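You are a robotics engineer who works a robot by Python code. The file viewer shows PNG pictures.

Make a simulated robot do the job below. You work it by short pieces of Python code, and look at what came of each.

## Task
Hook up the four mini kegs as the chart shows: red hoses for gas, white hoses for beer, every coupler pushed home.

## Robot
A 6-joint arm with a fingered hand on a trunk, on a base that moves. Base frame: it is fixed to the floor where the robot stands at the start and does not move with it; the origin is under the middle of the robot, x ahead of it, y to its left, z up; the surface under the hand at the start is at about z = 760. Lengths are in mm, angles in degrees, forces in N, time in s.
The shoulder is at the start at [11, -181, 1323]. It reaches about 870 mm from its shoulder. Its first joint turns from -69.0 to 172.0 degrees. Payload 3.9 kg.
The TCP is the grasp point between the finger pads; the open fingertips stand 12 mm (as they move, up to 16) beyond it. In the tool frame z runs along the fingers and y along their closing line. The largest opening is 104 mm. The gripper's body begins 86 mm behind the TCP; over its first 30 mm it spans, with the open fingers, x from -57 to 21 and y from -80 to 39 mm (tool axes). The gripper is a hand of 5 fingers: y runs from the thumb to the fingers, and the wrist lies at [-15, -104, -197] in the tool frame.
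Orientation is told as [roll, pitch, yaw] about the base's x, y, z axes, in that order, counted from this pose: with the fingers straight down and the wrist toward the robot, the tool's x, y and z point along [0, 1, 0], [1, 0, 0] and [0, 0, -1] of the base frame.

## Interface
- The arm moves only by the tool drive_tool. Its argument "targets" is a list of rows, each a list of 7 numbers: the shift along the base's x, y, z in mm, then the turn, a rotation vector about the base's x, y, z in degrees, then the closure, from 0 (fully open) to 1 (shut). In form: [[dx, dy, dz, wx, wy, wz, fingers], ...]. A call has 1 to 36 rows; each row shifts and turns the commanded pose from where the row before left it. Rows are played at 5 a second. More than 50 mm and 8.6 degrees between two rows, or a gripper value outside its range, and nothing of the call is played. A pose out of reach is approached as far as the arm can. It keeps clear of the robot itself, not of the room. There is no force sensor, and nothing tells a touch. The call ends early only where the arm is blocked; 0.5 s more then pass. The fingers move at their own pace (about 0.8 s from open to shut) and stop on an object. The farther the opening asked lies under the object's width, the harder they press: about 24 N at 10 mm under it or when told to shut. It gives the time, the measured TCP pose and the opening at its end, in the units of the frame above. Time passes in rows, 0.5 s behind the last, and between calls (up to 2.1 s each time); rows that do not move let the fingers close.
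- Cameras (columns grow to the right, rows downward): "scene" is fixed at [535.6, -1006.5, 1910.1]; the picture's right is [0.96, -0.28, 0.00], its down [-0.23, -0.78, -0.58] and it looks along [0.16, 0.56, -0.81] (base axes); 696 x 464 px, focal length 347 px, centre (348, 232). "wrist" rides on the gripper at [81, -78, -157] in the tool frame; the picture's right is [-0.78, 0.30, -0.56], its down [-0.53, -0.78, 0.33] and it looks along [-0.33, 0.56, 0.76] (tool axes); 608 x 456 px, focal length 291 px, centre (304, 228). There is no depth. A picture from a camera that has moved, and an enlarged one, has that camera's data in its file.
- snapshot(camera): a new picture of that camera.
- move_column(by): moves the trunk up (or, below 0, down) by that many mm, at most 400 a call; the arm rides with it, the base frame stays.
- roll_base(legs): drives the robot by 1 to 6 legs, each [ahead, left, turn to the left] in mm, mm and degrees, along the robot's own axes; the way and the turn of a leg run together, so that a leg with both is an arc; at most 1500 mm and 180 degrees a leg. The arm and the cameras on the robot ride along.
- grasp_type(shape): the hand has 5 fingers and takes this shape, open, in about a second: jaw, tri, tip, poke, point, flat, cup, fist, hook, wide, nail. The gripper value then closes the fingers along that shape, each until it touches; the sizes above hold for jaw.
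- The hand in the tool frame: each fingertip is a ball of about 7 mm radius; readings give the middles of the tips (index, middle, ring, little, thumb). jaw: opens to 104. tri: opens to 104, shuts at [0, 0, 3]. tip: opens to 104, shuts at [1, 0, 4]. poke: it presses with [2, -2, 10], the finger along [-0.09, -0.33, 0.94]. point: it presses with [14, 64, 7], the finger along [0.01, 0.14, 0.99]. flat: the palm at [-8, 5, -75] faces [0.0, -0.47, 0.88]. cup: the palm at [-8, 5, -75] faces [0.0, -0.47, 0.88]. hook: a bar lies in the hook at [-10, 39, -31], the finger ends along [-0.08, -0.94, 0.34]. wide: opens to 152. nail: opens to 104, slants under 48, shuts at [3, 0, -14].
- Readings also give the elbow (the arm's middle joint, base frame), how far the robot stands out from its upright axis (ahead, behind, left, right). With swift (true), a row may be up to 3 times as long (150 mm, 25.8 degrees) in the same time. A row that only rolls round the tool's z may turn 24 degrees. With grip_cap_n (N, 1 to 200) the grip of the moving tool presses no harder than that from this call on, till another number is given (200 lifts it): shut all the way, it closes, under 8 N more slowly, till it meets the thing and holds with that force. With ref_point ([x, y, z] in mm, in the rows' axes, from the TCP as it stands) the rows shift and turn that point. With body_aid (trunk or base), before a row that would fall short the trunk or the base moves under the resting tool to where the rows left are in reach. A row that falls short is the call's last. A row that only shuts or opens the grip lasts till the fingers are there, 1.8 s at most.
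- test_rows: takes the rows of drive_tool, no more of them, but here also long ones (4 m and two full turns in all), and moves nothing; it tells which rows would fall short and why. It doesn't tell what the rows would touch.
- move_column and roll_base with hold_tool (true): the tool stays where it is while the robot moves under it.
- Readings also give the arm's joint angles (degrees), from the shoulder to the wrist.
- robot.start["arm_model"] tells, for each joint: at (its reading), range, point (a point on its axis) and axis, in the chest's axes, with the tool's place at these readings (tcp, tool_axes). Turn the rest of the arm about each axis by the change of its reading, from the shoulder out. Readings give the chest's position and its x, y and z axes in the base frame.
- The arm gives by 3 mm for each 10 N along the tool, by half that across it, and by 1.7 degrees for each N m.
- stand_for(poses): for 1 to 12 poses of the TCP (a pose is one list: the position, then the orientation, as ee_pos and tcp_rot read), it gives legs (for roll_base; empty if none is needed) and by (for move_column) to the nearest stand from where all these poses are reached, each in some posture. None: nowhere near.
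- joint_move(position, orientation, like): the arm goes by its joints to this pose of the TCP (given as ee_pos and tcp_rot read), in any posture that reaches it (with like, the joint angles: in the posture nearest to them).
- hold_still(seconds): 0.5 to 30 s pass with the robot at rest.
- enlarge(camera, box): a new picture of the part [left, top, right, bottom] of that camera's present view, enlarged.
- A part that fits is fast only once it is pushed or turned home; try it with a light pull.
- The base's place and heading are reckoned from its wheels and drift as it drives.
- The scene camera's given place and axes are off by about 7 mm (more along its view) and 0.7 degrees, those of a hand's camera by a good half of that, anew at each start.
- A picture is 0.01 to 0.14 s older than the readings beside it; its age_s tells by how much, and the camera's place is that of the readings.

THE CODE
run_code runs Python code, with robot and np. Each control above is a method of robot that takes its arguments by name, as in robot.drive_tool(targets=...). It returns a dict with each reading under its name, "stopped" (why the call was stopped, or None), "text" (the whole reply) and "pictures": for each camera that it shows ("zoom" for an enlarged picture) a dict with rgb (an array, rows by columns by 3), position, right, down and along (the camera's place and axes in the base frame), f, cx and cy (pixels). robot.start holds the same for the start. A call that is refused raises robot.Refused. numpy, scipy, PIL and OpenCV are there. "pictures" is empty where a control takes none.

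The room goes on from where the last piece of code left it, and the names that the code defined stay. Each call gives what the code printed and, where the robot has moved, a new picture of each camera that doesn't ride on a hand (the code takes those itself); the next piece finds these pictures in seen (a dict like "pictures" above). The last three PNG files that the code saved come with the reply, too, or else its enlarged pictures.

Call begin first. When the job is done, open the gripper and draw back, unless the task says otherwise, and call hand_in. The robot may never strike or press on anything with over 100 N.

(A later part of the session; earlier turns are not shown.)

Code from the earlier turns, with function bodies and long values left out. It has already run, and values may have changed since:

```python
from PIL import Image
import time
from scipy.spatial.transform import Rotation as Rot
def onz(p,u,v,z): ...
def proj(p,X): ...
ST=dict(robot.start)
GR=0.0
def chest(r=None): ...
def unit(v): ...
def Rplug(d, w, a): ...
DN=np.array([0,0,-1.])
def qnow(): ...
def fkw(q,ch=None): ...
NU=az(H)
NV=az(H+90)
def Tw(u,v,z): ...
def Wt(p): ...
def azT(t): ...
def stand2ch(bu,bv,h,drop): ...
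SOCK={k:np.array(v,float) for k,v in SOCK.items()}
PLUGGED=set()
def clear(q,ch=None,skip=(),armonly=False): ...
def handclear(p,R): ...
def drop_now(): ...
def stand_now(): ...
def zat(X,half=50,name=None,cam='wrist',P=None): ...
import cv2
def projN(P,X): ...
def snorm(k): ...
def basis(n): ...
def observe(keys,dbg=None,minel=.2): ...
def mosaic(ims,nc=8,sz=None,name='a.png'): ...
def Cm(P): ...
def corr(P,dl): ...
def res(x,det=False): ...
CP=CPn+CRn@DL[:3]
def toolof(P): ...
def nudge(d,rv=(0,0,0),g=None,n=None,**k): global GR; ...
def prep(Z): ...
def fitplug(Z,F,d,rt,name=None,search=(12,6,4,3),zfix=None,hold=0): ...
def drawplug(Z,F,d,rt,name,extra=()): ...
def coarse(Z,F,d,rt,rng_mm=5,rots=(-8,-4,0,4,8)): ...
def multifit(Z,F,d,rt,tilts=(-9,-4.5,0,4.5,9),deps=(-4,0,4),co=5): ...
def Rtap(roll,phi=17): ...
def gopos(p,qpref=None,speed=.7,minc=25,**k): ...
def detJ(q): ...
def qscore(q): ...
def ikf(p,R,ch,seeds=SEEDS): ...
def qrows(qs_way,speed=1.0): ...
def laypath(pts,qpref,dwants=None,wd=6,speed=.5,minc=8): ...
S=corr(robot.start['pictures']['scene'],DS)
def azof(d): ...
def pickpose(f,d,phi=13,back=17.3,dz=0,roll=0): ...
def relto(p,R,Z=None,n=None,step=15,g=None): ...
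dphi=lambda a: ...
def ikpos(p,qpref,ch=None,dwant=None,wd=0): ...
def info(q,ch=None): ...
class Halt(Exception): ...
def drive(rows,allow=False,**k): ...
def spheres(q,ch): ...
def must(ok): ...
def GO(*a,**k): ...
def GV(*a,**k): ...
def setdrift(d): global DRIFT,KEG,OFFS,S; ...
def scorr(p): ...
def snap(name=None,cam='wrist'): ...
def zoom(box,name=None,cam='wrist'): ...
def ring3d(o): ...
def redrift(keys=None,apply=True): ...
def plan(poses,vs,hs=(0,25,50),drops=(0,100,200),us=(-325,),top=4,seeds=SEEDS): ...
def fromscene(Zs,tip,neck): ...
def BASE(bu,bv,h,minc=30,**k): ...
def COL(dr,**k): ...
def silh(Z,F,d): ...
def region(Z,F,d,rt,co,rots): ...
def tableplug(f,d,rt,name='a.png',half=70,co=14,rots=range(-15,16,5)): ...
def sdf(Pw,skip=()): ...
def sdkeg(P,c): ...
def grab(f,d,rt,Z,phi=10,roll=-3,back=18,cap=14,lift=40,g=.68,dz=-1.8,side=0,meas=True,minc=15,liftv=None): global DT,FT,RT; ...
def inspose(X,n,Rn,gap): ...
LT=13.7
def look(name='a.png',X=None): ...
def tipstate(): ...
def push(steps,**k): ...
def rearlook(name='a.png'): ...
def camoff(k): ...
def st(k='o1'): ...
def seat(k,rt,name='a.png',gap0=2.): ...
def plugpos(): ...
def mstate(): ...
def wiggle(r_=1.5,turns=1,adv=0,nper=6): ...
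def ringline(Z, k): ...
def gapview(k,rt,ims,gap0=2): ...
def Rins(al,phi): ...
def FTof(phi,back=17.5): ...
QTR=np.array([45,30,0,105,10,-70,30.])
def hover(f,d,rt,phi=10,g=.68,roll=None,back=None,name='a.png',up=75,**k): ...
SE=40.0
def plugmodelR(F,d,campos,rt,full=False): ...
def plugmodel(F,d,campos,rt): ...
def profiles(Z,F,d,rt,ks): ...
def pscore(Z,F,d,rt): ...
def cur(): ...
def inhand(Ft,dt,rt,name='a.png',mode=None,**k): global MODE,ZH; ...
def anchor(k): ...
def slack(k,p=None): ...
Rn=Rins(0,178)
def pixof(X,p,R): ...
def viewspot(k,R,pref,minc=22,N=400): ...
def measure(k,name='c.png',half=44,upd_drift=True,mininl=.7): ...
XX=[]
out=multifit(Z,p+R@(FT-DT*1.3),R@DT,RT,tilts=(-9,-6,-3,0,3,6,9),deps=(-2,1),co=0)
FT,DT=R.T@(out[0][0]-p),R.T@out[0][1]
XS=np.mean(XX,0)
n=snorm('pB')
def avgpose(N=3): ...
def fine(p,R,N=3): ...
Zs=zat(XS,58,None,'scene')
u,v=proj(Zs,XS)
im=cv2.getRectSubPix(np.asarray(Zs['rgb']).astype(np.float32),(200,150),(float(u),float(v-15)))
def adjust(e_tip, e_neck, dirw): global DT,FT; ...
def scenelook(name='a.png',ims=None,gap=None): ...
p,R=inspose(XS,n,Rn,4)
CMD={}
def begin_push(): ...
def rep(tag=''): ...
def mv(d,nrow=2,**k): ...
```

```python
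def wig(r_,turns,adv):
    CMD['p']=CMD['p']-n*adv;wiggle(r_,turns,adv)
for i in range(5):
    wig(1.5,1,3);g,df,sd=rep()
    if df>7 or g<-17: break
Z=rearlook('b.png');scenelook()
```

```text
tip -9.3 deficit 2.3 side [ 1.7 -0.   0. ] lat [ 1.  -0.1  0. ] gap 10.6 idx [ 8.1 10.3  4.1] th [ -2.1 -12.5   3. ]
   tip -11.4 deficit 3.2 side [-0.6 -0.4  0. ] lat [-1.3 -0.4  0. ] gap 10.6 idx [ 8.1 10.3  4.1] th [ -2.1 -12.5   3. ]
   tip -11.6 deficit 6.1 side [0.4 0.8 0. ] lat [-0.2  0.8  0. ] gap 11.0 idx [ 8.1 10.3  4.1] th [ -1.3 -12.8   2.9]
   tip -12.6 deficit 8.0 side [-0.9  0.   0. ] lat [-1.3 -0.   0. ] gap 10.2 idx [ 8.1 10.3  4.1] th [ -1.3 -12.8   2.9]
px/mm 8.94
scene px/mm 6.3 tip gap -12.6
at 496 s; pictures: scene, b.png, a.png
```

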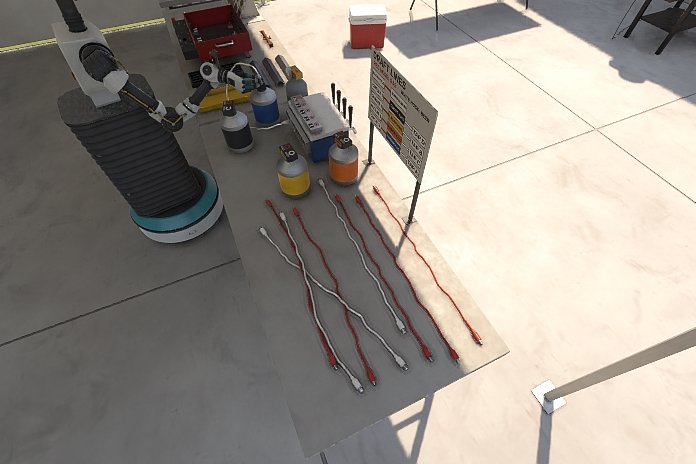

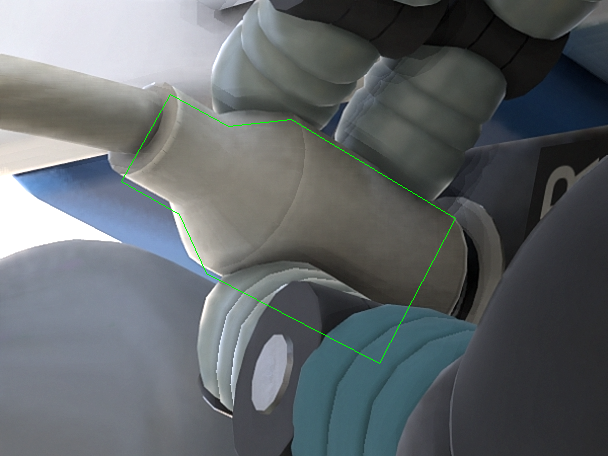

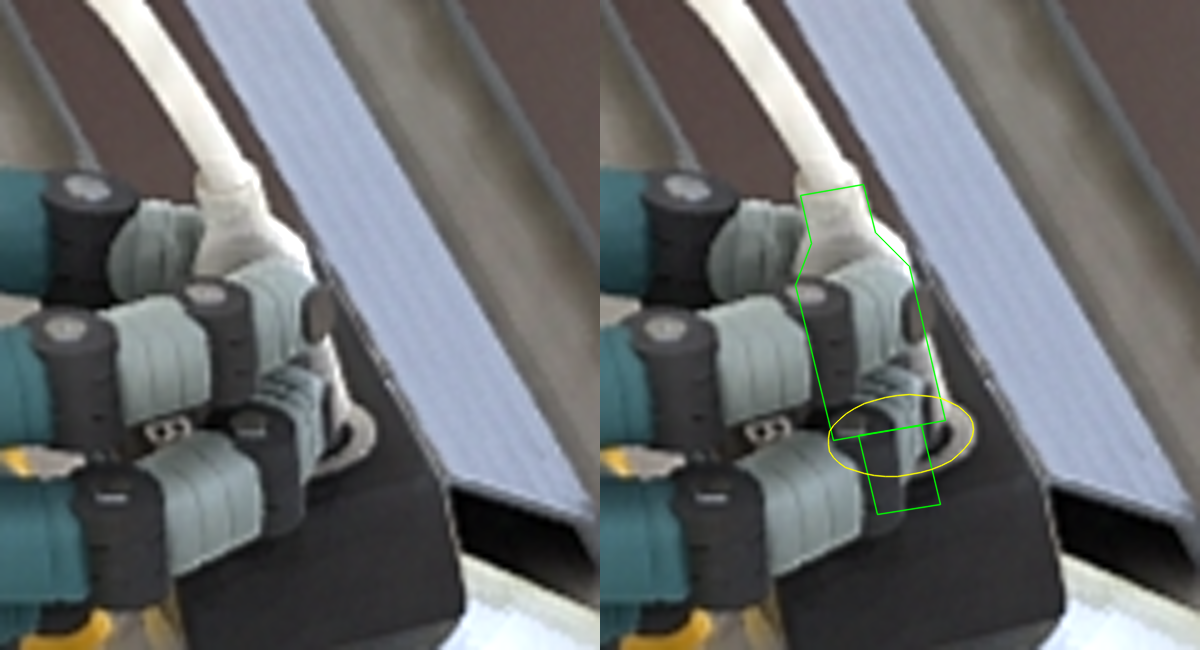

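```python
print(ST['fingertips'])
mv(n*7,3);rep('unloaded');print(ST['fingertips'])
nudge([0,0,0],g=.76);rep('open');Z=rearlook('c.png')
FT2,DT2=inhand(FT-DT*1,DT,RT,None,mode='R')
mv(n*5);nudge([0,0,0],g=1.);print(ST['fingertips']);FT=FT2+DT2*5;DT=DT2
begin_push();rep()
for i in range(4):
    wig(1.5,1,2.5);g,df,sd=rep()
    if df>7: break
Z=rearlook('b.png');scenelook()
```

```text
[[8.1, 10.3, 4.1], [-8.8, 13.0, 4.5], [-24.9, -4.1, -64.5], [-36.9, -4.9, -69.7], [-1.3, -12.8, 2.9]]
  unloaded tip -12.1 deficit 1.6 side [ 0.7 -0.4  0. ] lat [-0.1 -0.4  0. ] gap 10.2 idx [ 8.1 10.3  4.1] th [ -1.  -12.7   3.4]
[[8.1, 10.3, 4.1], [-8.8, 13.0, 4.5], [-24.9, -4.1, -64.5], [-36.9, -4.9, -69.7], [-1.0, -12.7, 3.4]]
  open tip -14.3 deficit -0.6 side [0.6 0.4 0. ] lat [-0.4  0.4  0. ] gap 26.1 idx [ 8.4 19.3  4.3] th [ -0.1 -21.3   3. ]
px/mm 8.94
inhand F [-17.    3.2   8.9] phi 168.5 yaw 6.9 score 0.77 axis@pinch [0.5 1.  5.3] back 18.0 tips y -0.7 gap 26.1 | alt [(0.77, 0.0, 0.0), (0.76, 0.0, 0.0), (0.58, 0.1, 1.3)]
[[8.5, 12.3, 3.6], [-9.5, 14.9, 2.7], [-25.7, -7.1, -59.9], [-36.5, -7.8, -66.3], [-0.4, -12.6, 2.1]]
   tip -11.8 deficit 0.2 side [-0.1 -0.2  0. ] lat [ 1.  -0.9  0. ] gap 12.7 idx [ 8.8 10.9  3.9] th [ -0.8 -13.2   2.1]
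   tip -12.5 deficit 1.9 side [-0.8 -0.6  0. ] lat [ 0.4 -1.3  0. ] gap 13.2 idx [ 9.5 11.2  3.8] th [  1.1 -12.7   0.8]
   tip -11.9 deficit 5.0 side [-1.3 -0.7  0. ] lat [-0.  -1.3  0. ] gap 11.1 idx [ 8.1 12.2  3.8] th [ -0.1 -13.1   2.6]
   tip -12.0 deficit 7.4 side [-1.4 -1.   0. ] lat [ 0.1 -1.7  0. ] gap 11.6 idx [ 8.1 12.2  3.8] th [  1.2 -12.5   2.8]
px/mm 8.86
scene px/mm 6.3 tip gap -12.0
at 507 s; pictures: scene, c.png, b.png, a.png
```

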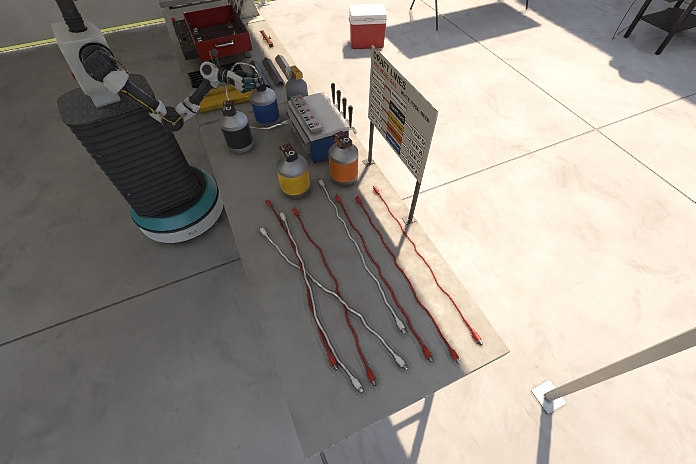

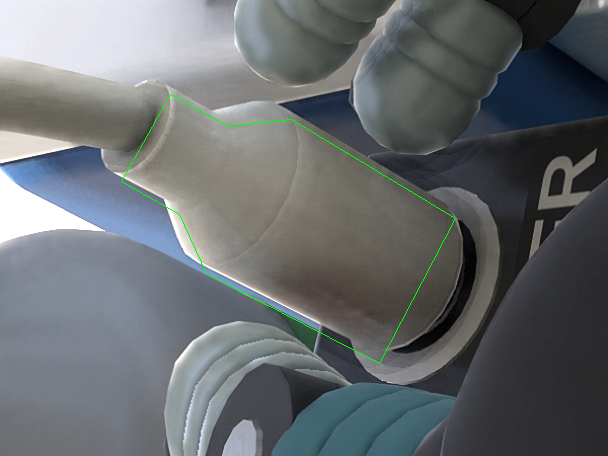

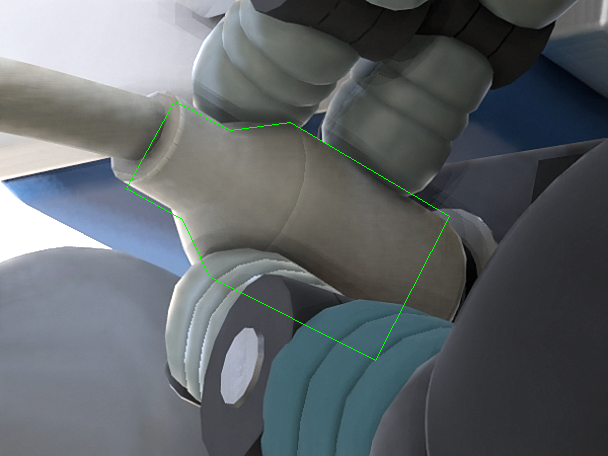

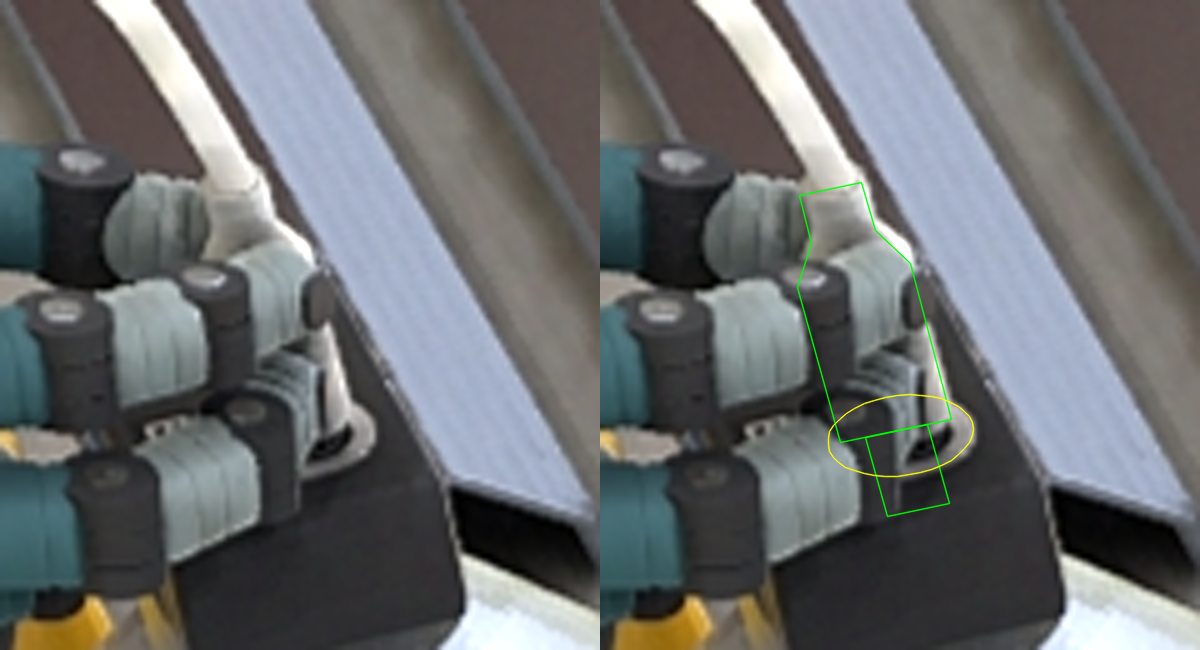

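```python
print(Rot.from_matrix(cur()[1]@CMD['R'].T).as_rotvec(degrees=True))
def crop(ims):
    Z=zat(XS,50);u,v=proj(Z,XS);im=cv2.getRectSubPix(np.asarray(Z['rgb']).astype(np.float32),(240,260),(float(u),float(v)));ims.append(np.clip(im*min(2.2,240/np.percentile(im,98)),0,255))
p,R=cur();ty=unit(R[:,1]-n*(R[:,1]@n));tz=unit(R[:,2]-n*(R[:,2]@n));ims=[];crop(ims)
for nm,d_ in (('-y',-3.5*ty),('+y',3.5*ty),('+z',3.5*tz),('-z',-3.5*tz)):
    mv(d_,3);g,df,sd=rep(nm);crop(ims);mv(-d_,2)
    if g<-13.8: break
mosaic(ims,5)
```

```text
[-0.2 -0.8 -0. ]
  -y tip -12.3 deficit 7.0 side [-1.9 -2.6  0. ] lat [-0.9  0.1  0. ] gap 11.9 idx [ 8.1 12.2  3.8] th [ -0.7 -12.5   1.7]
  +y tip -12.2 deficit 7.2 side [-1.1  1.8  0. ] lat [ 0.8 -2.3  0. ] gap 12.0 idx [ 8.7 10.5  3.8] th [  0.  -13.2   2.5]
  +z tip -14.1 deficit 5.3 side [-2.5 -0.3  0. ] lat [ 2.3 -0.4  0. ] gap 12.7 idx [ 9.1 11.2  4.1] th [ -0.4 -13.4   1.8]
at 512 s; pictures: scene, a.png
```

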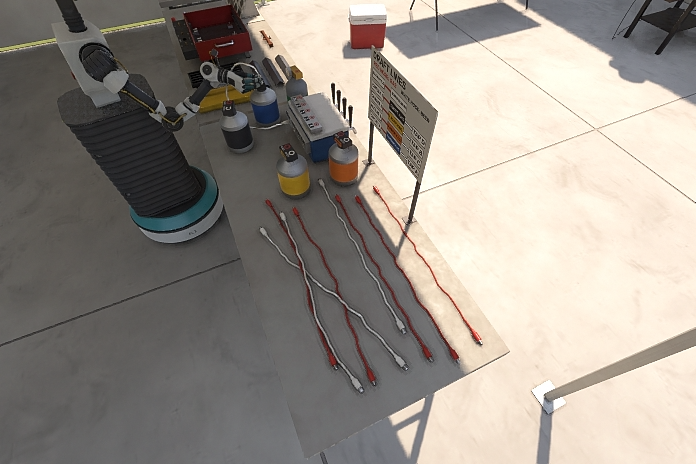

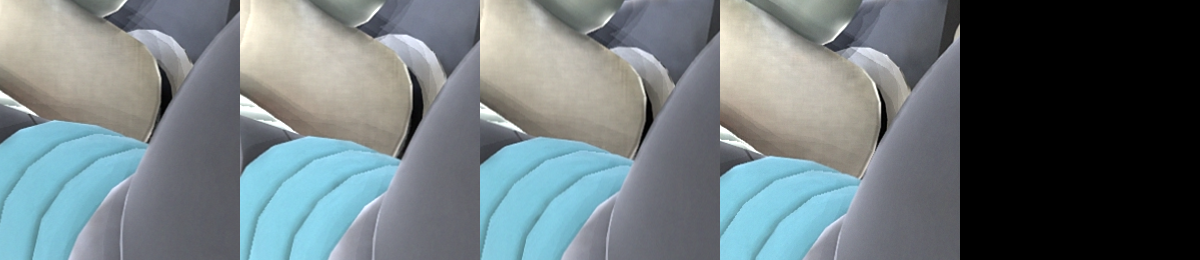

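```python
ims=[];mv(tz*1.2,grip_cap_n=30)
for i in range(4):
    mv(-n*1.5);g,df,sd=rep();crop(ims)
    if df>10.3 or g<-15.5: break
mosaic(ims,5,name='b.png');scenelook()
```

```text
tip -16.1 deficit 4.8 side [-1.3 -1.2  0. ] lat [ 1.1 -1.6  0. ] gap 11.6 idx [10.8 10.3  2.4] th [ -0.4 -13.4   1.8]
scene px/mm 6.3 tip gap -16.1
at 513 s; pictures: scene, b.png, a.png
```

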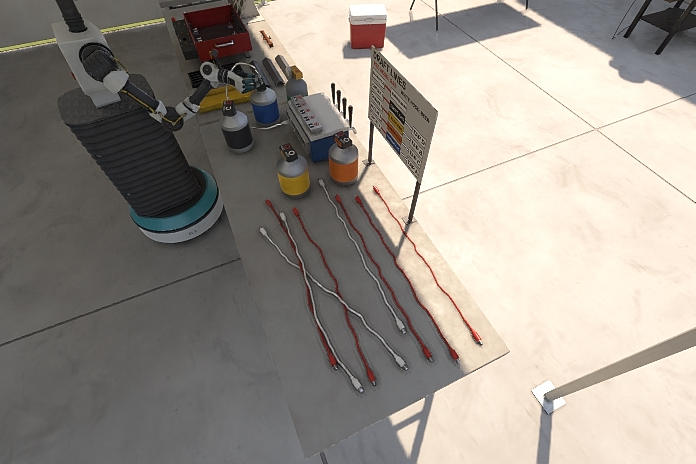

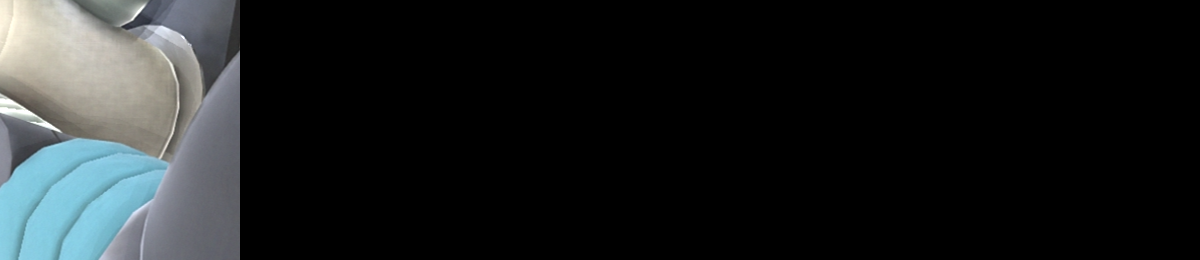

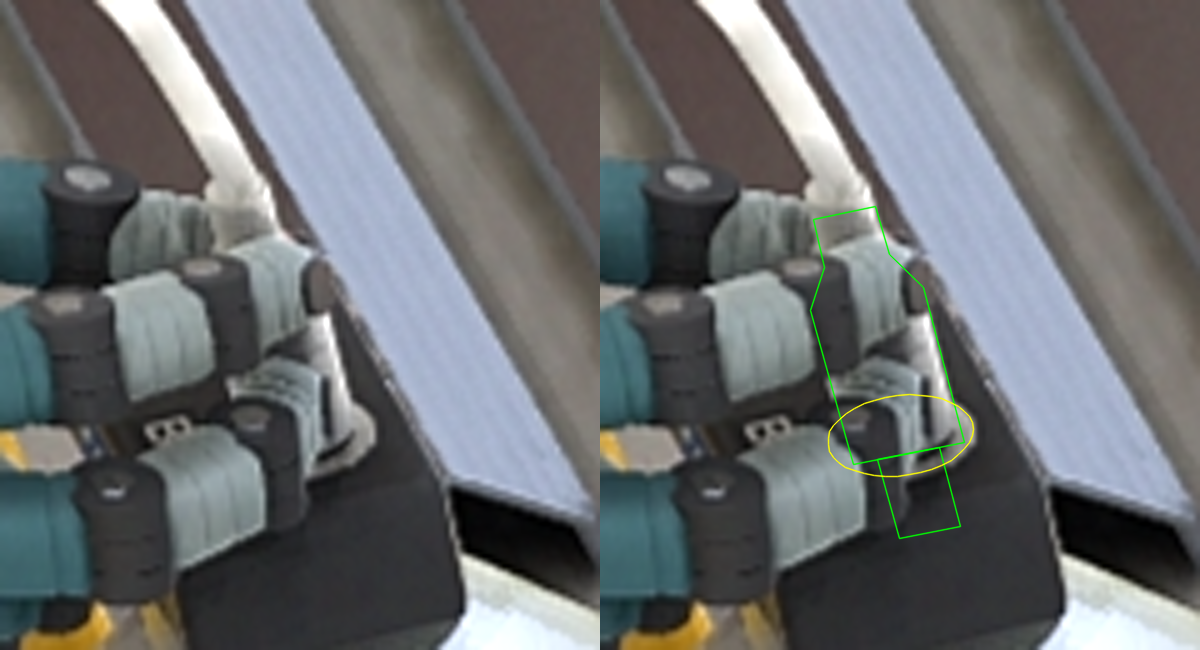

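```python
mv(-n*2);rep();mv(n*6.5-tz*1,3);rep('unloaded');nudge([0,0,0],g=.72);Z=zat(XS,50,'c.png')
nudge(-tz*35+n*8,n=4);PLUGGED.add('pB')
W=snap('a.png');zoom([190,40,320,150],'b.png','scene')
```

```text
tip -16.9 deficit 6.0 side [-2.  -2.4  0. ] lat [ 0.6 -2.9  0. ] gap 11.2 idx [10.1 10.8  4.2] th [  0.9 -12.1   2.7]
  unloaded tip -15.0 deficit 1.5 side [-0.6 -1.3  0. ] lat [ 0.6 -1.9  0. ] gap 11.2 idx [ 9.1 11.   3.6] th [  0.  -12.3   1.8]
at 518 s; pictures: scene, c.png, a.png, b.png
```

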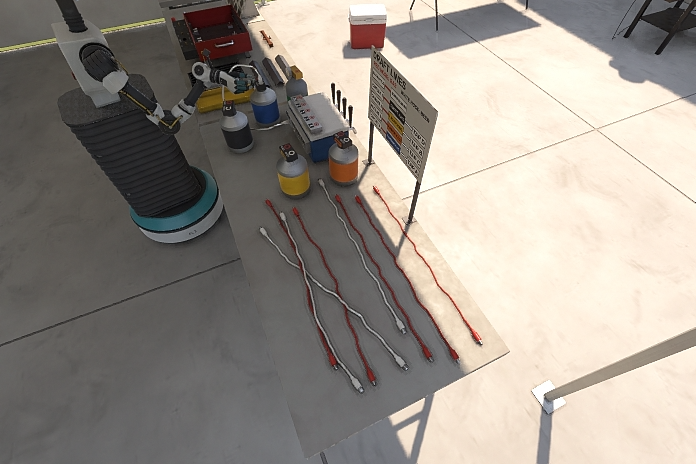

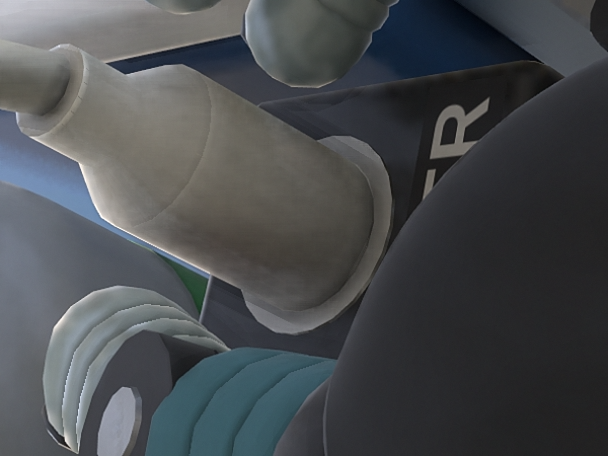

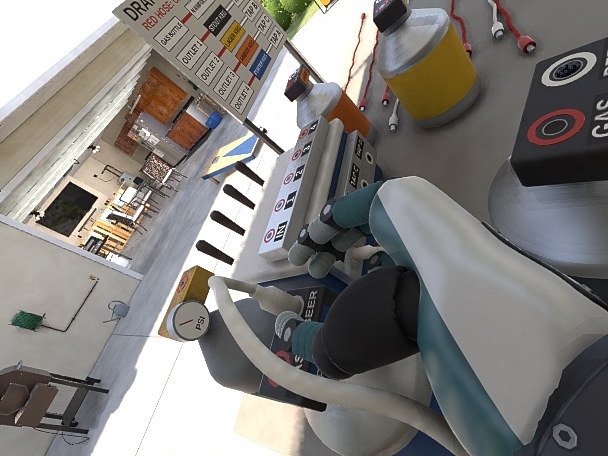

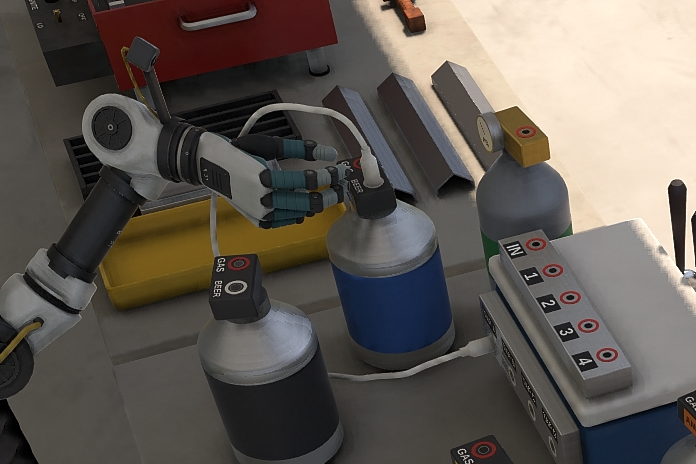

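```python
GO(cur()[0]-NV*40-NU*10+[0,0,25],step=15);GO(cur()[0]-NV*20+[0,0,110],step=25)
COL(0)
GV(*fkw(QTR),q1=QTR)
zoom([190,50,370,200],'a.png','scene')
```

```text
t 518.9 pos [523.7, 542.8, 1040.4] rot [80.0, 5.7, -82.4] gap 30.3 q [24.8, 18.4, 0.0, 112.2, -34.8, -71.9, 130.2] base [-148.7, 792.3, 16.9] stop None
t 520.3 pos [526.2, 522.0, 1151.7] rot [80.0, 5.7, -82.4] gap 30.3 q [40.4, 23.8, 0.0, 114.8, -25.3, -85.3, 118.8] base [-148.7, 792.3, 16.9] stop None
stand (-336, 805, 8.7, 0.0) None
t 526.4 pos [565.5, 577.4, 1335.2] rot [18.4, -42.2, -13.1] gap 30.3 q [46.1, 28.4, 0.0, 105.0, 9.0, -71.3, 29.0] base [-148.7, 792.3, 16.9] stop None
at 526 s; pictures: scene, a.png
```

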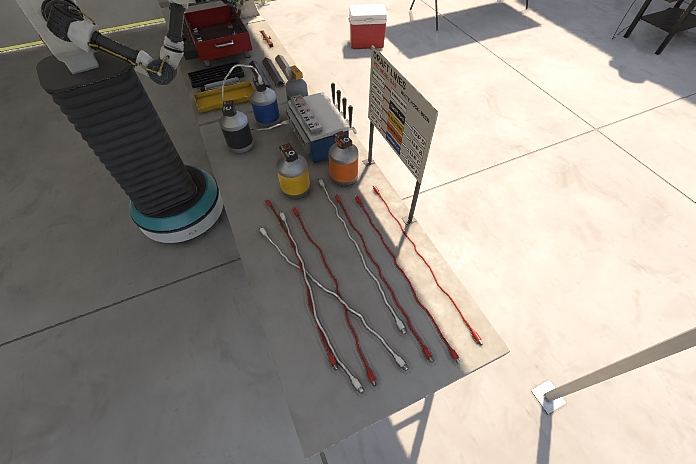

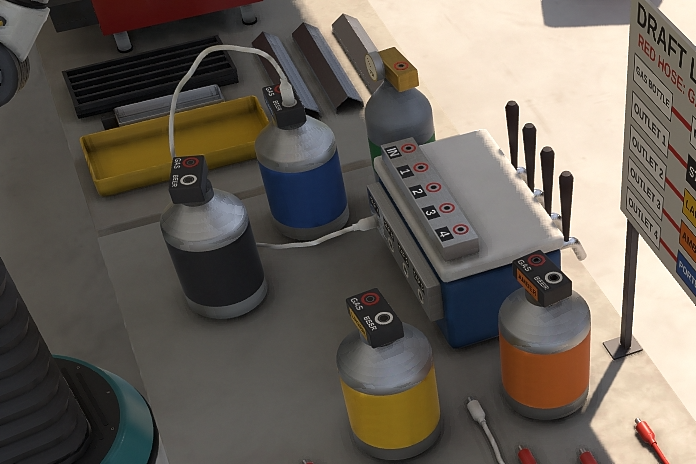

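```python
SI=[[25,20,0,90,40,-70,-90],[25,20,0,90,-20,-60,-70]];SL=[[20,20,0,90,-40,-60,140],[20,30,0,90,40,-50,110]];SP=[[30,30,0,90,10,-70,30],[20,30,0,80,20,-70,110]]
def survey(k,als,phi,vs,hs,drops=(0,130,260),top=1):
    res={}
    for al in als:
        R=Rtap(al,phi) if k in 'ABCD' else Rins(al,phi);p=SOCK[k]-R@FTof(phi,19);nn=snorm(k)
        hc=[h for h in handclear(p,R) if h[1]!='pl'+k][:2];print(k,'phi',phi,'al',al,hc)
        if hc[0][0]>0: res[al]=plan([(p,R),(p+nn*80,R)],vs,hs=hs,drops=drops,seeds=(SP[1:] if k in 'ABCD' else SI[:1] if phi<90 else SL[:1]),top=top)
    return res
t0=time.time()
for k in ('IN','o1','o2','o3','o4'):
    v0=round(Wt(SOCK[k])[1],-2);survey(k,(-30,0,30),10,range(int(v0-300),int(v0+501),100),(0,25,50,75))
print(time.time()-t0)
```

```text
IN phi 10 al -30 [(15, 'man', 9), (31, 'box', 8)]
   (4.0, 14, (16, 'kegs', 12), (-325, 500, 50, 0), [[-8, 50, 64, -70, -26, 47], [-17, 62, 80, -44, -35, 34]])
IN phi 10 al 0 [(10, 'man', 8), (31, 'box', 7)]
   (17.1, 17, (45, 'kegs', 12), (-325, 600, 25, 130), [[23, 54, 79, 100, -29, -132], [25, 59, 86, 90, -31, -115]])
IN phi 10 al 30 [(6, 'man', 7), (26, 'box', 7)]
   (24.0, 32, (46, 'man', 17), (-325, 500, 25, 260), [[54, 55, 73, 111, -68, -136], [65, 54, 73, 105, -74, -127]])
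o1 phi 10 al -30 [(11, 'man', 9), (31, 'box', 8)]
   (19.3, 22, (39, 'kegs', 15), (-325, 200, 75, 0), [[-11, 49, 67, -47, -49, 33], [-23, 65, 83, -28, -60, 32]])
o1 phi 10 al 0 [(10, 'man', 8), (31, 'box', 7)]
   (21.5, 22, (76, 'kegs', 13), (-325, 400, 25, 130), [[30, 31, 87, 56, -34, -108], [35, 33, 92, 50, -42, -98]])
o1 phi 10 al 30 [(6, 'man', 7), (26, 'box', 7)]
   (24.7, 26, (47, 'man', 17), (-325, 500, 25, 260), [[57, 59, 64, 116, -74, -142], [68, 58, 64, 109, -79, -133]])
o2 phi 10 al -30 [(11, 'man', 9), (31, 'box', 8)]
   (34.6, 35, (63, 'kegs', 15), (-325, 100, 75, 0), [[0, 43, 61, -51, -47, 27], [-6, 53, 77, -35, -56, 17]])
o2 phi 10 al 0 [(11, 'man', 8), (31, 'box', 7)]
   (26.7, 35, (50, 'kegs', 9), (-325, 600, 0, 260), [[70, 27, 65, 76, -64, -130], [79, 27, 64, 72, -69, -124]])
o2 phi 10 al 30 [(7, 'man', 7), (8, 'kegl', 0)]
   (2.0, 21, (13, 'kegl', 17), (-325, 100, 50, 130), [[24, 52, 79, 102, -33, -135], [27, 57, 86, 93, -35, -119]])
o3 phi 10 al -30 [(11, 'man', 9), (31, 'box', 8)]
   (31.5, 32, (69, 'kegs', 15), (-325, 200, 50, 130), [[12, 41, 88, -31, -44, -12], [16, 46, 97, -18, -53, -21]])
o3 phi 10 al 0 [(11, 'man', 8), (21, 'kegl', 0)]
   (8.0, 9, (22, 'kegl', 17), (-325, 100, 50, 130), [[14, 41, 90, 6, -21, -48], [17, 48, 98, 13, -32, -49]])
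o3 phi 10 al 30 [(-16, 'kegl', 12), (7, 'man', 7)]
o4 phi 10 al -30 [(12, 'man', 9), (32, 'box', 8)]
   (31.3, 31, (63, 'kegl', 12), (-325, 100, 50, 130), [[20, 32, 84, -35, -43, -19], [26, 35, 92, -24, -53, -31]])
o4 phi 10 al 0 [(-18, 'kegl', 0), (11, 'man', 8)]
o4 phi 10 al 30 [(-24, 'kegl', 12), (15, 'man', 9)]
20.24833393096924
at 526 s; pictures: none, as the robot has not moved
```

```python
t0=time.time()
def vr(k,lo=-400,hi=500): v0=round(Wt(SOCK[k])[1],-2);return range(int(v0+lo),int(v0+hi+1),100)
survey('bot',(15,45),10,vr('bot'),(0,25,50,75));survey('bot',(30,50,70),173,vr('bot'),(0,25,50,75))
survey('aG',(0,30,60),173,vr('aG'),(0,25,50,75))
survey('lG',(0,30),173,vr('lG'),(0,25,50))
survey('pG',(-20,10),173,vr('pG',0,500),(-20,0,25))
for k in 'BCD': survey(k,(15,30,45),10,vr(k,-200,400),(25,45,65),(0,100))
print(time.time()-t0)
```

```text
bot phi 10 al 15 [(1, 'bottle', 9), (69, 'box', 12)]
   (30.7, 33, (56, 'kegs', 18), (-325, 300, 50, 260), [[46, 56, 97, 53, -45, -78], [63, 51, 93, 53, -60, -82]])
bot phi 10 al 45 [(15, 'man', 12), (23, 'bottle', 9)]
   (31.6, 32, (71, 'kegs', 18), (-325, 300, 50, 260), [[65, 58, 68, 103, -69, -129], [81, 54, 63, 92, -79, -123]])
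bot phi 173 al 30 [(-4, 'plpB', 1), (3, 'bottle', 10)]
bot phi 173 al 50 [(3, 'bottle', 10), (40, 'man', 6)]
   (8.3, 8, (26, 'kegs', 9), (-325, 700, 0, 130), [[64, 9, 43, 52, -27, 40], [67, 9, 50, 39, -34, 54]])
bot phi 173 al 70 [(9, 'bottle', 10), (40, 'man', 6)]
   (26.7, 28, (50, 'kegs', 11), (-325, 300, 50, 260), [[40, 53, 94, 22, -40, 115], [54, 52, 93, 28, -52, 105]])
aG phi 173 al 0 [(11, 'kega', 10), (19, 'kegl', 0)]
   (11.3, 21, (27, 'kegl', 16), (-325, 500, 25, 260), [[49, 56, 55, -19, -38, 147], [62, 55, 56, -13, -43, 130]])
aG phi 173 al 30 [(-19, 'kegl', 0), (6, 'kega', 10)]
aG phi 173 al 60 [(-9, 'kega', 10), (38, 'kegl', 0)]
lG phi 173 al 0 [(11, 'kegl', 10), (171, 'kegs', 0)]
   (21.4, 21, (118, 'table', 9), (-325, 500, 0, 130), [[22, 26, 86, -38, -40, 147], [28, 28, 95, -27, -51, 133]])
lG phi 173 al 30 [(5, 'kegl', 10), (188, 'kega', 10)]
   (19.2, 19, (80, 'table', 9), (-325, 400, 0, 260), [[28, 46, 117, 12, -47, 121], [41, 47, 119, 21, -60, 115]])
pG phi 173 al -20 [(10, 'kegp', 10), (32, 'plpB', 9)]
   (9.6, 10, (36, 'left', 9), (-325, 800, 25, 130), [[20, 18, 91, -64, -84, 158], [27, 20, 97, -62, -89, 146]])
pG phi 173 al 10 [(9, 'kegp', 10), (12, 'plpB', 9)]
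   (18.7, 19, (63, 'left', 9), (-325, 1000, 0, 130), [[25, 25, 82, -28, -31, 136], [31, 27, 91, -16, -43, 124]])
B phi 10 al 15 [(12, 'box', 9), (37, 'plA', 8)]
   (3.3, 6, (15, 'kegs', 15), (-325, 300, 65, 0), [[6, 48, 67, 28, -92, 144], [-14, 53, 92, 37, -95, 162]])
B phi 10 al 30 [(12, 'box', 9), (42, 'man', 7)]
   (18.0, 26, (37, 'kegs', 15), (-325, 400, 45, 0), [[22, 38, 60, 25, -83, 123], [0, 44, 88, 33, -87, 140]])
B phi 10 al 45 [(11, 'box', 5), (42, 'man', 7)]
   (28.5, 29, (62, 'kegs', 15), (-325, 300, 45, 0), [[26, 33, 59, 33, -78, 125], [6, 36, 86, 36, -82, 139]])
C phi 10 al 15 [(11, 'box', 9), (41, 'man', 7)]
   (13.3, 19, (30, 'kegs', 15), (-325, 400, 45, 0), [[22, 38, 55, 12, -85, 121], [-1, 43, 85, 21, -94, 136]])
C phi 10 al 30 [(11, 'box', 9), (41, 'man', 7)]
   (25.8, 26, (68, 'kegs', 15), (-325, 400, 45, 0), [[15, 46, 60, 34, -79, 121], [-12, 56, 89, 45, -77, 142]])
C phi 10 al 45 [(10, 'box', 5), (41, 'man', 7)]
   (28.4, 28, (82, 'kegl', 17), (-325, 200, 45, 0), [[30, 30, 55, 28, -78, 125], [11, 31, 84, 31, -85, 138]])
D phi 10 al 15 [(11, 'box', 9), (41, 'man', 7)]
   (28.3, 28, (69, 'kegs', 15), (-325, 400, 45, 0), [[16, 45, 55, 20, -81, 119], [-12, 54, 86, 33, -84, 140]])
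D phi 10 al 30 [(12, 'box', 9), (33, 'kegl', 6)]
   (27.2, 27, (83, 'kegl', 17), (-325, 300, 45, 0), [[18, 42, 60, 30, -81, 122], [-6, 49, 89, 39, -83, 141]])
D phi 10 al 45 [(13, 'box', 9), (18, 'kegl', 4)]
   (18.0, 26, (37, 'kegl', 17), (-325, 100, 45, 0), [[35, 26, 51, 24, -78, 125], [16, 26, 81, 25, -86, 138]])
17.929693460464478
at 526 s; pictures: none, as the robot has not moved
```

```python
def autostand(poses,vs,hs=(-20,0,25,50,75),drops=(0,100,200),us=(-330,),seeds=SP,keep=18):
    # keep the present stand if it is good enough
    qs=[];sc=99
    for p,R in poses:
        q=ikf(p,R,chest(),([qs[-1]] if qs else [])+seeds)
        if q is None: sc=-99;break
        qs.append(q);sc=min(sc,qscore(q),(clear(q,armonly=True)[0]-10)/1.5)
    print('present stand score',round(sc))
    if sc>=keep: return None
    o=plan(poses,vs,hs,drops,us,top=3,seeds=seeds);sn=stand_now()
    return max(o,key=lambda a:min(a[0],28)-.004*abs(a[3][1]-sn[1])-.04*abs(a[3][2]-sn[2])-.01*abs(a[3][3]-sn[3]))[3]
def travel(stn):
    if stn is None: return
    if drop_now()>20: COL(0)
    GV(*fkw(QTR),q1=QTR);BASE(*stn[:3])
    if stn[3]>20: COL(stn[3])
def pickposes(f,d,phi):
    pp,Rp=pickpose(f,d,phi,20,-1.8,-3 if phi<90 else 3);xh=unit([Rp[0,0],Rp[1,0],0]);print('hand',handclear(pp,Rp))
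    return [(pp,Rp),(pp+[0,0,85]-xh*(25 if phi<90 else 55),Rp)]
Zs=zat(Tw(190,-130,769),58,'a.png','scene')
f3,d3=fromscene(S,(281.5,212.5),(284.8,221.5))
stn=autostand(pickposes(f3,d3,10),range(-200,500,100));print(stn)
```

```text
scene plug [ 209.6 -121.6  769.3] 87.2 52
hand [(31, 'table', 8), (91, 'kegl', 9), (255, 'kega', 9)]
present stand score -99
   (43.9, 44, (138, 'kegl', 15), (-330, 300, 0, 100), [[18, 35, 77, 47, -56, -5], [19, 44, 85, 53, -63, 1]])
   (30.4, 30, (143, 'table', 12), (-330, 200, 0, 100), [[15, 23, 90, 31, -61, 5], [17, 32, 99, 37, -70, 11]])
   (29.5, 29, (135, 'table', 12), (-330, 300, 0, 200), [[17, 49, 97, 53, -63, 11], [21, 61, 100, 63, -66, 15]])
(-330, 300, 0, 100)
at 526 s; pictures: a.png
```

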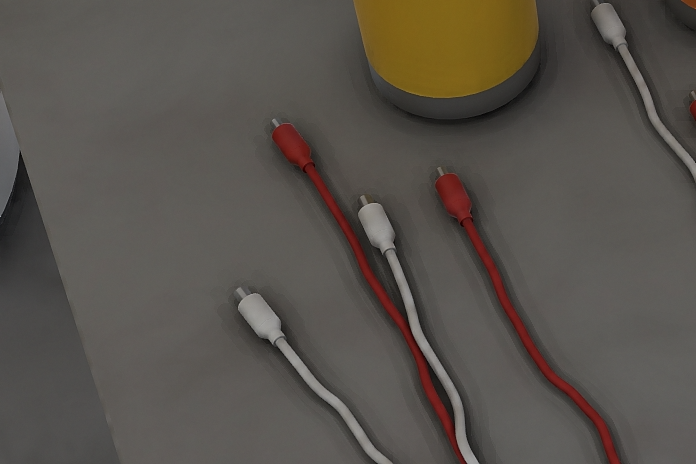

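```python
f3,d3=fromscene(Zs,(365,198),(389,249))
travel(stn)
f3,d3,Z=hover(f3,d3,5.0,co=25,half=80)
def latof(Z,f,d,uvs,z=763.5):
    for uv in uvs:
        X=onz(Z,*uv,z)-f;print('s',round(float(X@d),1),'left',round(float(X@np.cross([0,0,1],d)),1))
```

```text
scene plug [ 209.  -116.4  769.3] 91.1 50
t 527.0 pos [566.1, 573.9, 1336.2] rot [18.4, -42.6, -13.1] gap 30.3 q [45.7, 29.1, 0.0, 105.1, 9.3, -70.6, 29.3] base [-148.7, 792.3, 16.9] stop None
stand (-332, 283, 0.3, 1.0) None
stand (-332, 283, 0.3, 100.0) None
t 536.8 pos [529.4, -84.1, 846.0] rot [10.0, -3.4, 9.3] gap 33.5 q [20.0, 41.4, 0.0, 86.2, 51.9, -64.4, -1.5] base [-71.2, 275.6, 8.5] stop None
plug [ 211.7 -122.7  769.3] az 91.8 contrast 0.78 score 0.72 free-fit z 768.6 tilt -0.2
at 537 s; pictures: scene, a.png
```

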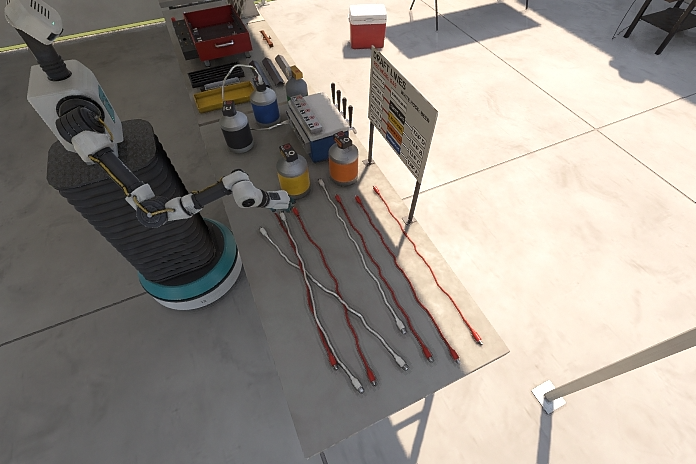

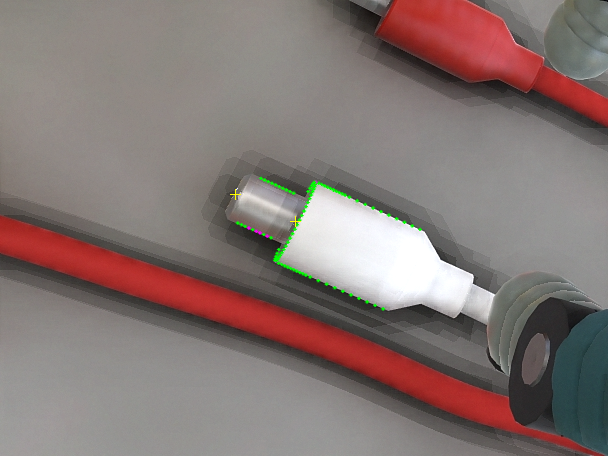

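```python
latof(Z,f3,d3,[(10,237),(150,279),(300,335),(400,372),(490,408)])
lf=np.cross([0,0,1],d3)
pp,Rp=pickpose(f3,d3,8,-32,-1.0,-3);pp=pp-lf*2
relto(pp+[0,0,25],Rp,Z,g=.86);relto(pp,Rp,step=8);print(toolof(snap())[0]-pp)
nudge(lf*38,n=6);nudge(-lf*4+[0,0,30],n=3);nudge([0,0,0],g=.7)
f3,d3,Z=hover(f3,d3,5.0,g=.7,co=12)
```

```text
s 48.1 left 23.5
s 20.9 left 20.6
s -11.4 left 19.2
s -34.0 left 18.2
s -55.5 left 17.8
[0.3 1.3 2. ]
t 544.3 pos [530.6, -92.1, 846.4] rot [9.7, -3.0, 10.5] gap 30.6 q [20.9, 42.0, 0.0, 84.7, 53.5, -65.0, -3.9] base [-71.2, 275.6, 8.5] stop None
plug [ 211.5 -121.5  769.3] az 91.7 contrast 0.75 score 0.69 free-fit z 769.0 tilt -0.5
at 544 s; pictures: scene, a.png
```

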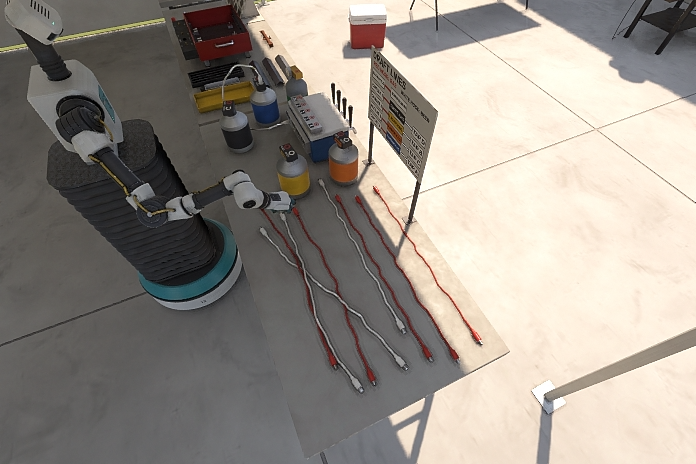

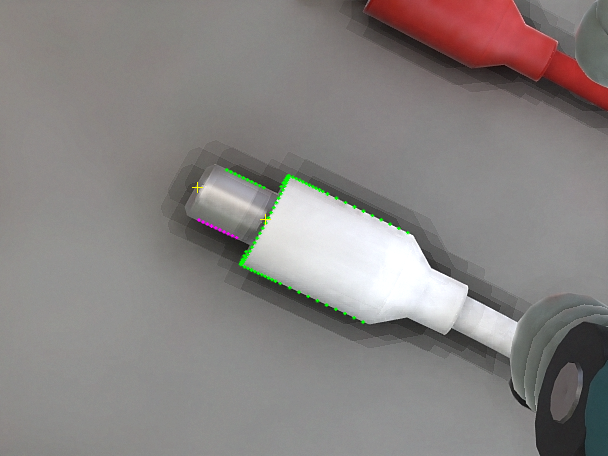

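```python
grab(f3,d3,5.0,Z,back=20.5,cap=12,g=.7)
GO(cur()[0]+[0,0,80]+NV*30,step=25)
q=ikpos(Tw(210,110,1060),[30,25,0,100,20,-75,50]);print(info(q));GV(*fkw(q),q1=q,speed=.7)
zoom([170,100,400,400],'c.png','scene')
```

```text
plug [ 211.6 -122.   769.2] az 91.6 contrast 0.58 score 0.64 free-fit z 768.4 tilt -0.2
err [ 0.5 -1.5  2.3]
gap 10.3 [[10.2, 12.4, 3.9], [-8.7, 11.4, 4.1]] [0.7, -14.7, 3.2]
gap 9.4
inhand F [20.  -1.6  7.8] phi 9.4 yaw -3.4 score 0.61 axis@pinch [-0.2 -0.4  4.5] back 20.5 tips y -1.0 gap 9.4 | alt [(0.61, 0.1, 0.0), (0.61, -0.0, 0.0), (0.61, -0.0, 0.0)]
t 551.4 pos [524.0, -42.4, 888.1] rot [9.8, -2.9, 9.9] gap 9.4 q [20.6, 39.8, 0.0, 96.6, 47.3, -72.3, 6.5] base [-71.2, 275.6, 8.5] stop None
q[22, 18, 0, 128, 34, -78, 50] T[210, 110, 1060] det -0.52 d[5, 80, 59] z[35, 67, -66] cl(107, 'kegl', 11)
t 554.1 pos [490.1, 184.4, 1062.2] rot [47.9, -11.5, -9.2] gap 9.4 q [22.5, 15.7, 0.0, 128.3, 31.9, -79.8, 49.6] base [-71.2, 275.6, 8.5] stop None
at 554 s; pictures: scene, a.png, b.png, c.png
```

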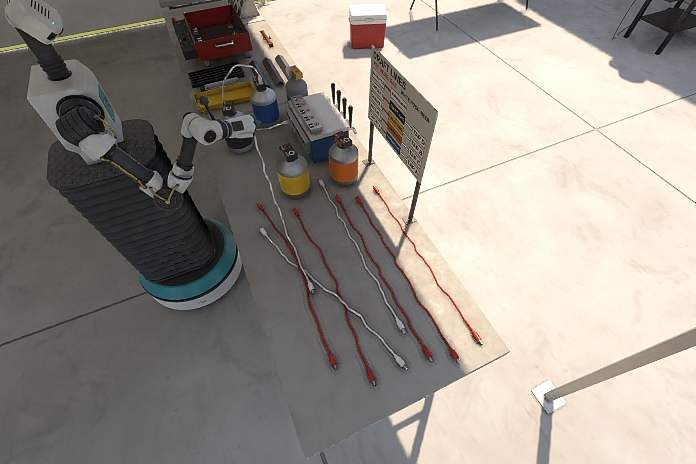

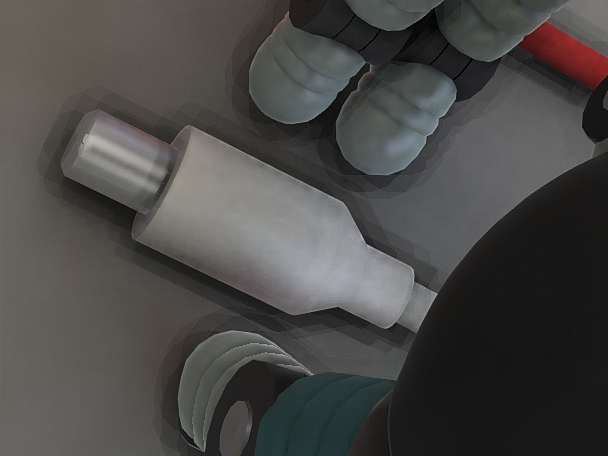

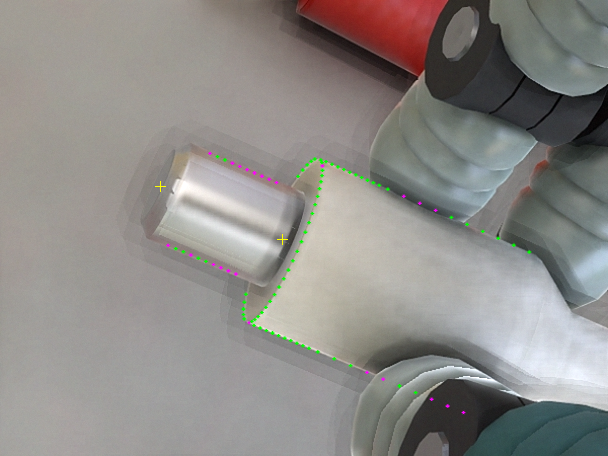

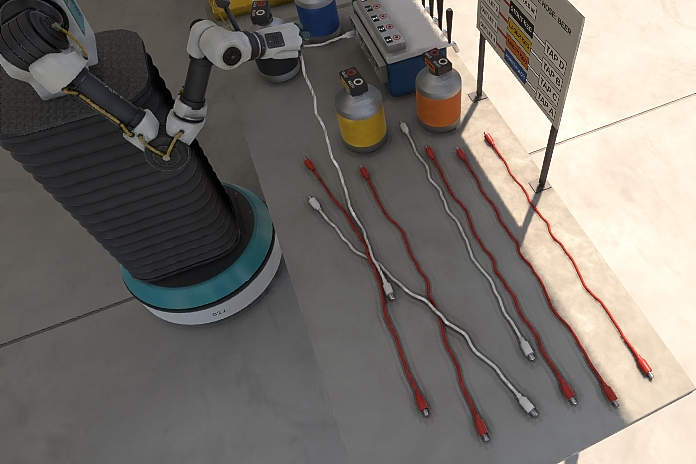

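```python
def restand(stn,via=None):
    ch=stand2ch(*stn);q=ikf(*cur(),ch,[qnow()]+SP)
    print('at new stand',None if q is None else (np.round(q),round(qscore(q)),clear(q,ch)))
    if q is None or qscore(q)<0 or clear(q,ch)[0]<25: raise Halt('hold pose not good at new stand')
    if stn[3]<drop_now()-15: COL(stn[3],hold_tool=True)
    BASE(*stn[:3],hold_tool=True)
    sn=stand_now()
    if abs(sn[2]-stn[2])>5 or abs(sn[1]-stn[1])>30 or sn[0]>-315: BASE(*stn[:3],hold_tool=True)
    if stn[3]>drop_now()+15: COL(stn[3],hold_tool=True)
K='B';n=snorm(K);Rn=Rtap(45,10)
GV(Tw(260,190,1020),Rplug(azT(70),Rot.from_rotvec(azT(70)*np.radians(20)).as_matrix()@DN,10),speed=.7)
restand((-332,310,45,0))
p,R=inspose(SOCK[K],n,Rn,75)
GV(p+[0,0,35],R,minc=18,speed=.6);GO(p,R)
FT,DT=inhand(FT,DT,RT,'b.png');X,o=measure(K);W=snap('a.png')
```

```text
t 557.1 pos [528.6, 267.4, 1019.1] rot [10.0, 20.0, -11.8] gap 8.9 q [55.6, -15.5, 0.0, 80.3, -12.4, -114.2, 28.9] base [-71.2, 275.6, 8.5] stop None
at new stand None
Traceback (most recent call last):
  File "code126", line 12, in <module>
    restand((-332,310,45,0))
    ~~~~~~~^^^^^^^^^^^^^^^^^
  File "code126", line 4, in restand
    if q is None or qscore(q)<0 or clear(q,ch)[0]<25: raise Halt('hold pose not good at new stand')
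                                                      ^^^^^^^^^^^^^^^^^^^^^^^^^^^^^^^^^^^^^^^^^^^^^
Halt: hold pose not good at new stand
at 557 s; pictures: scene
```

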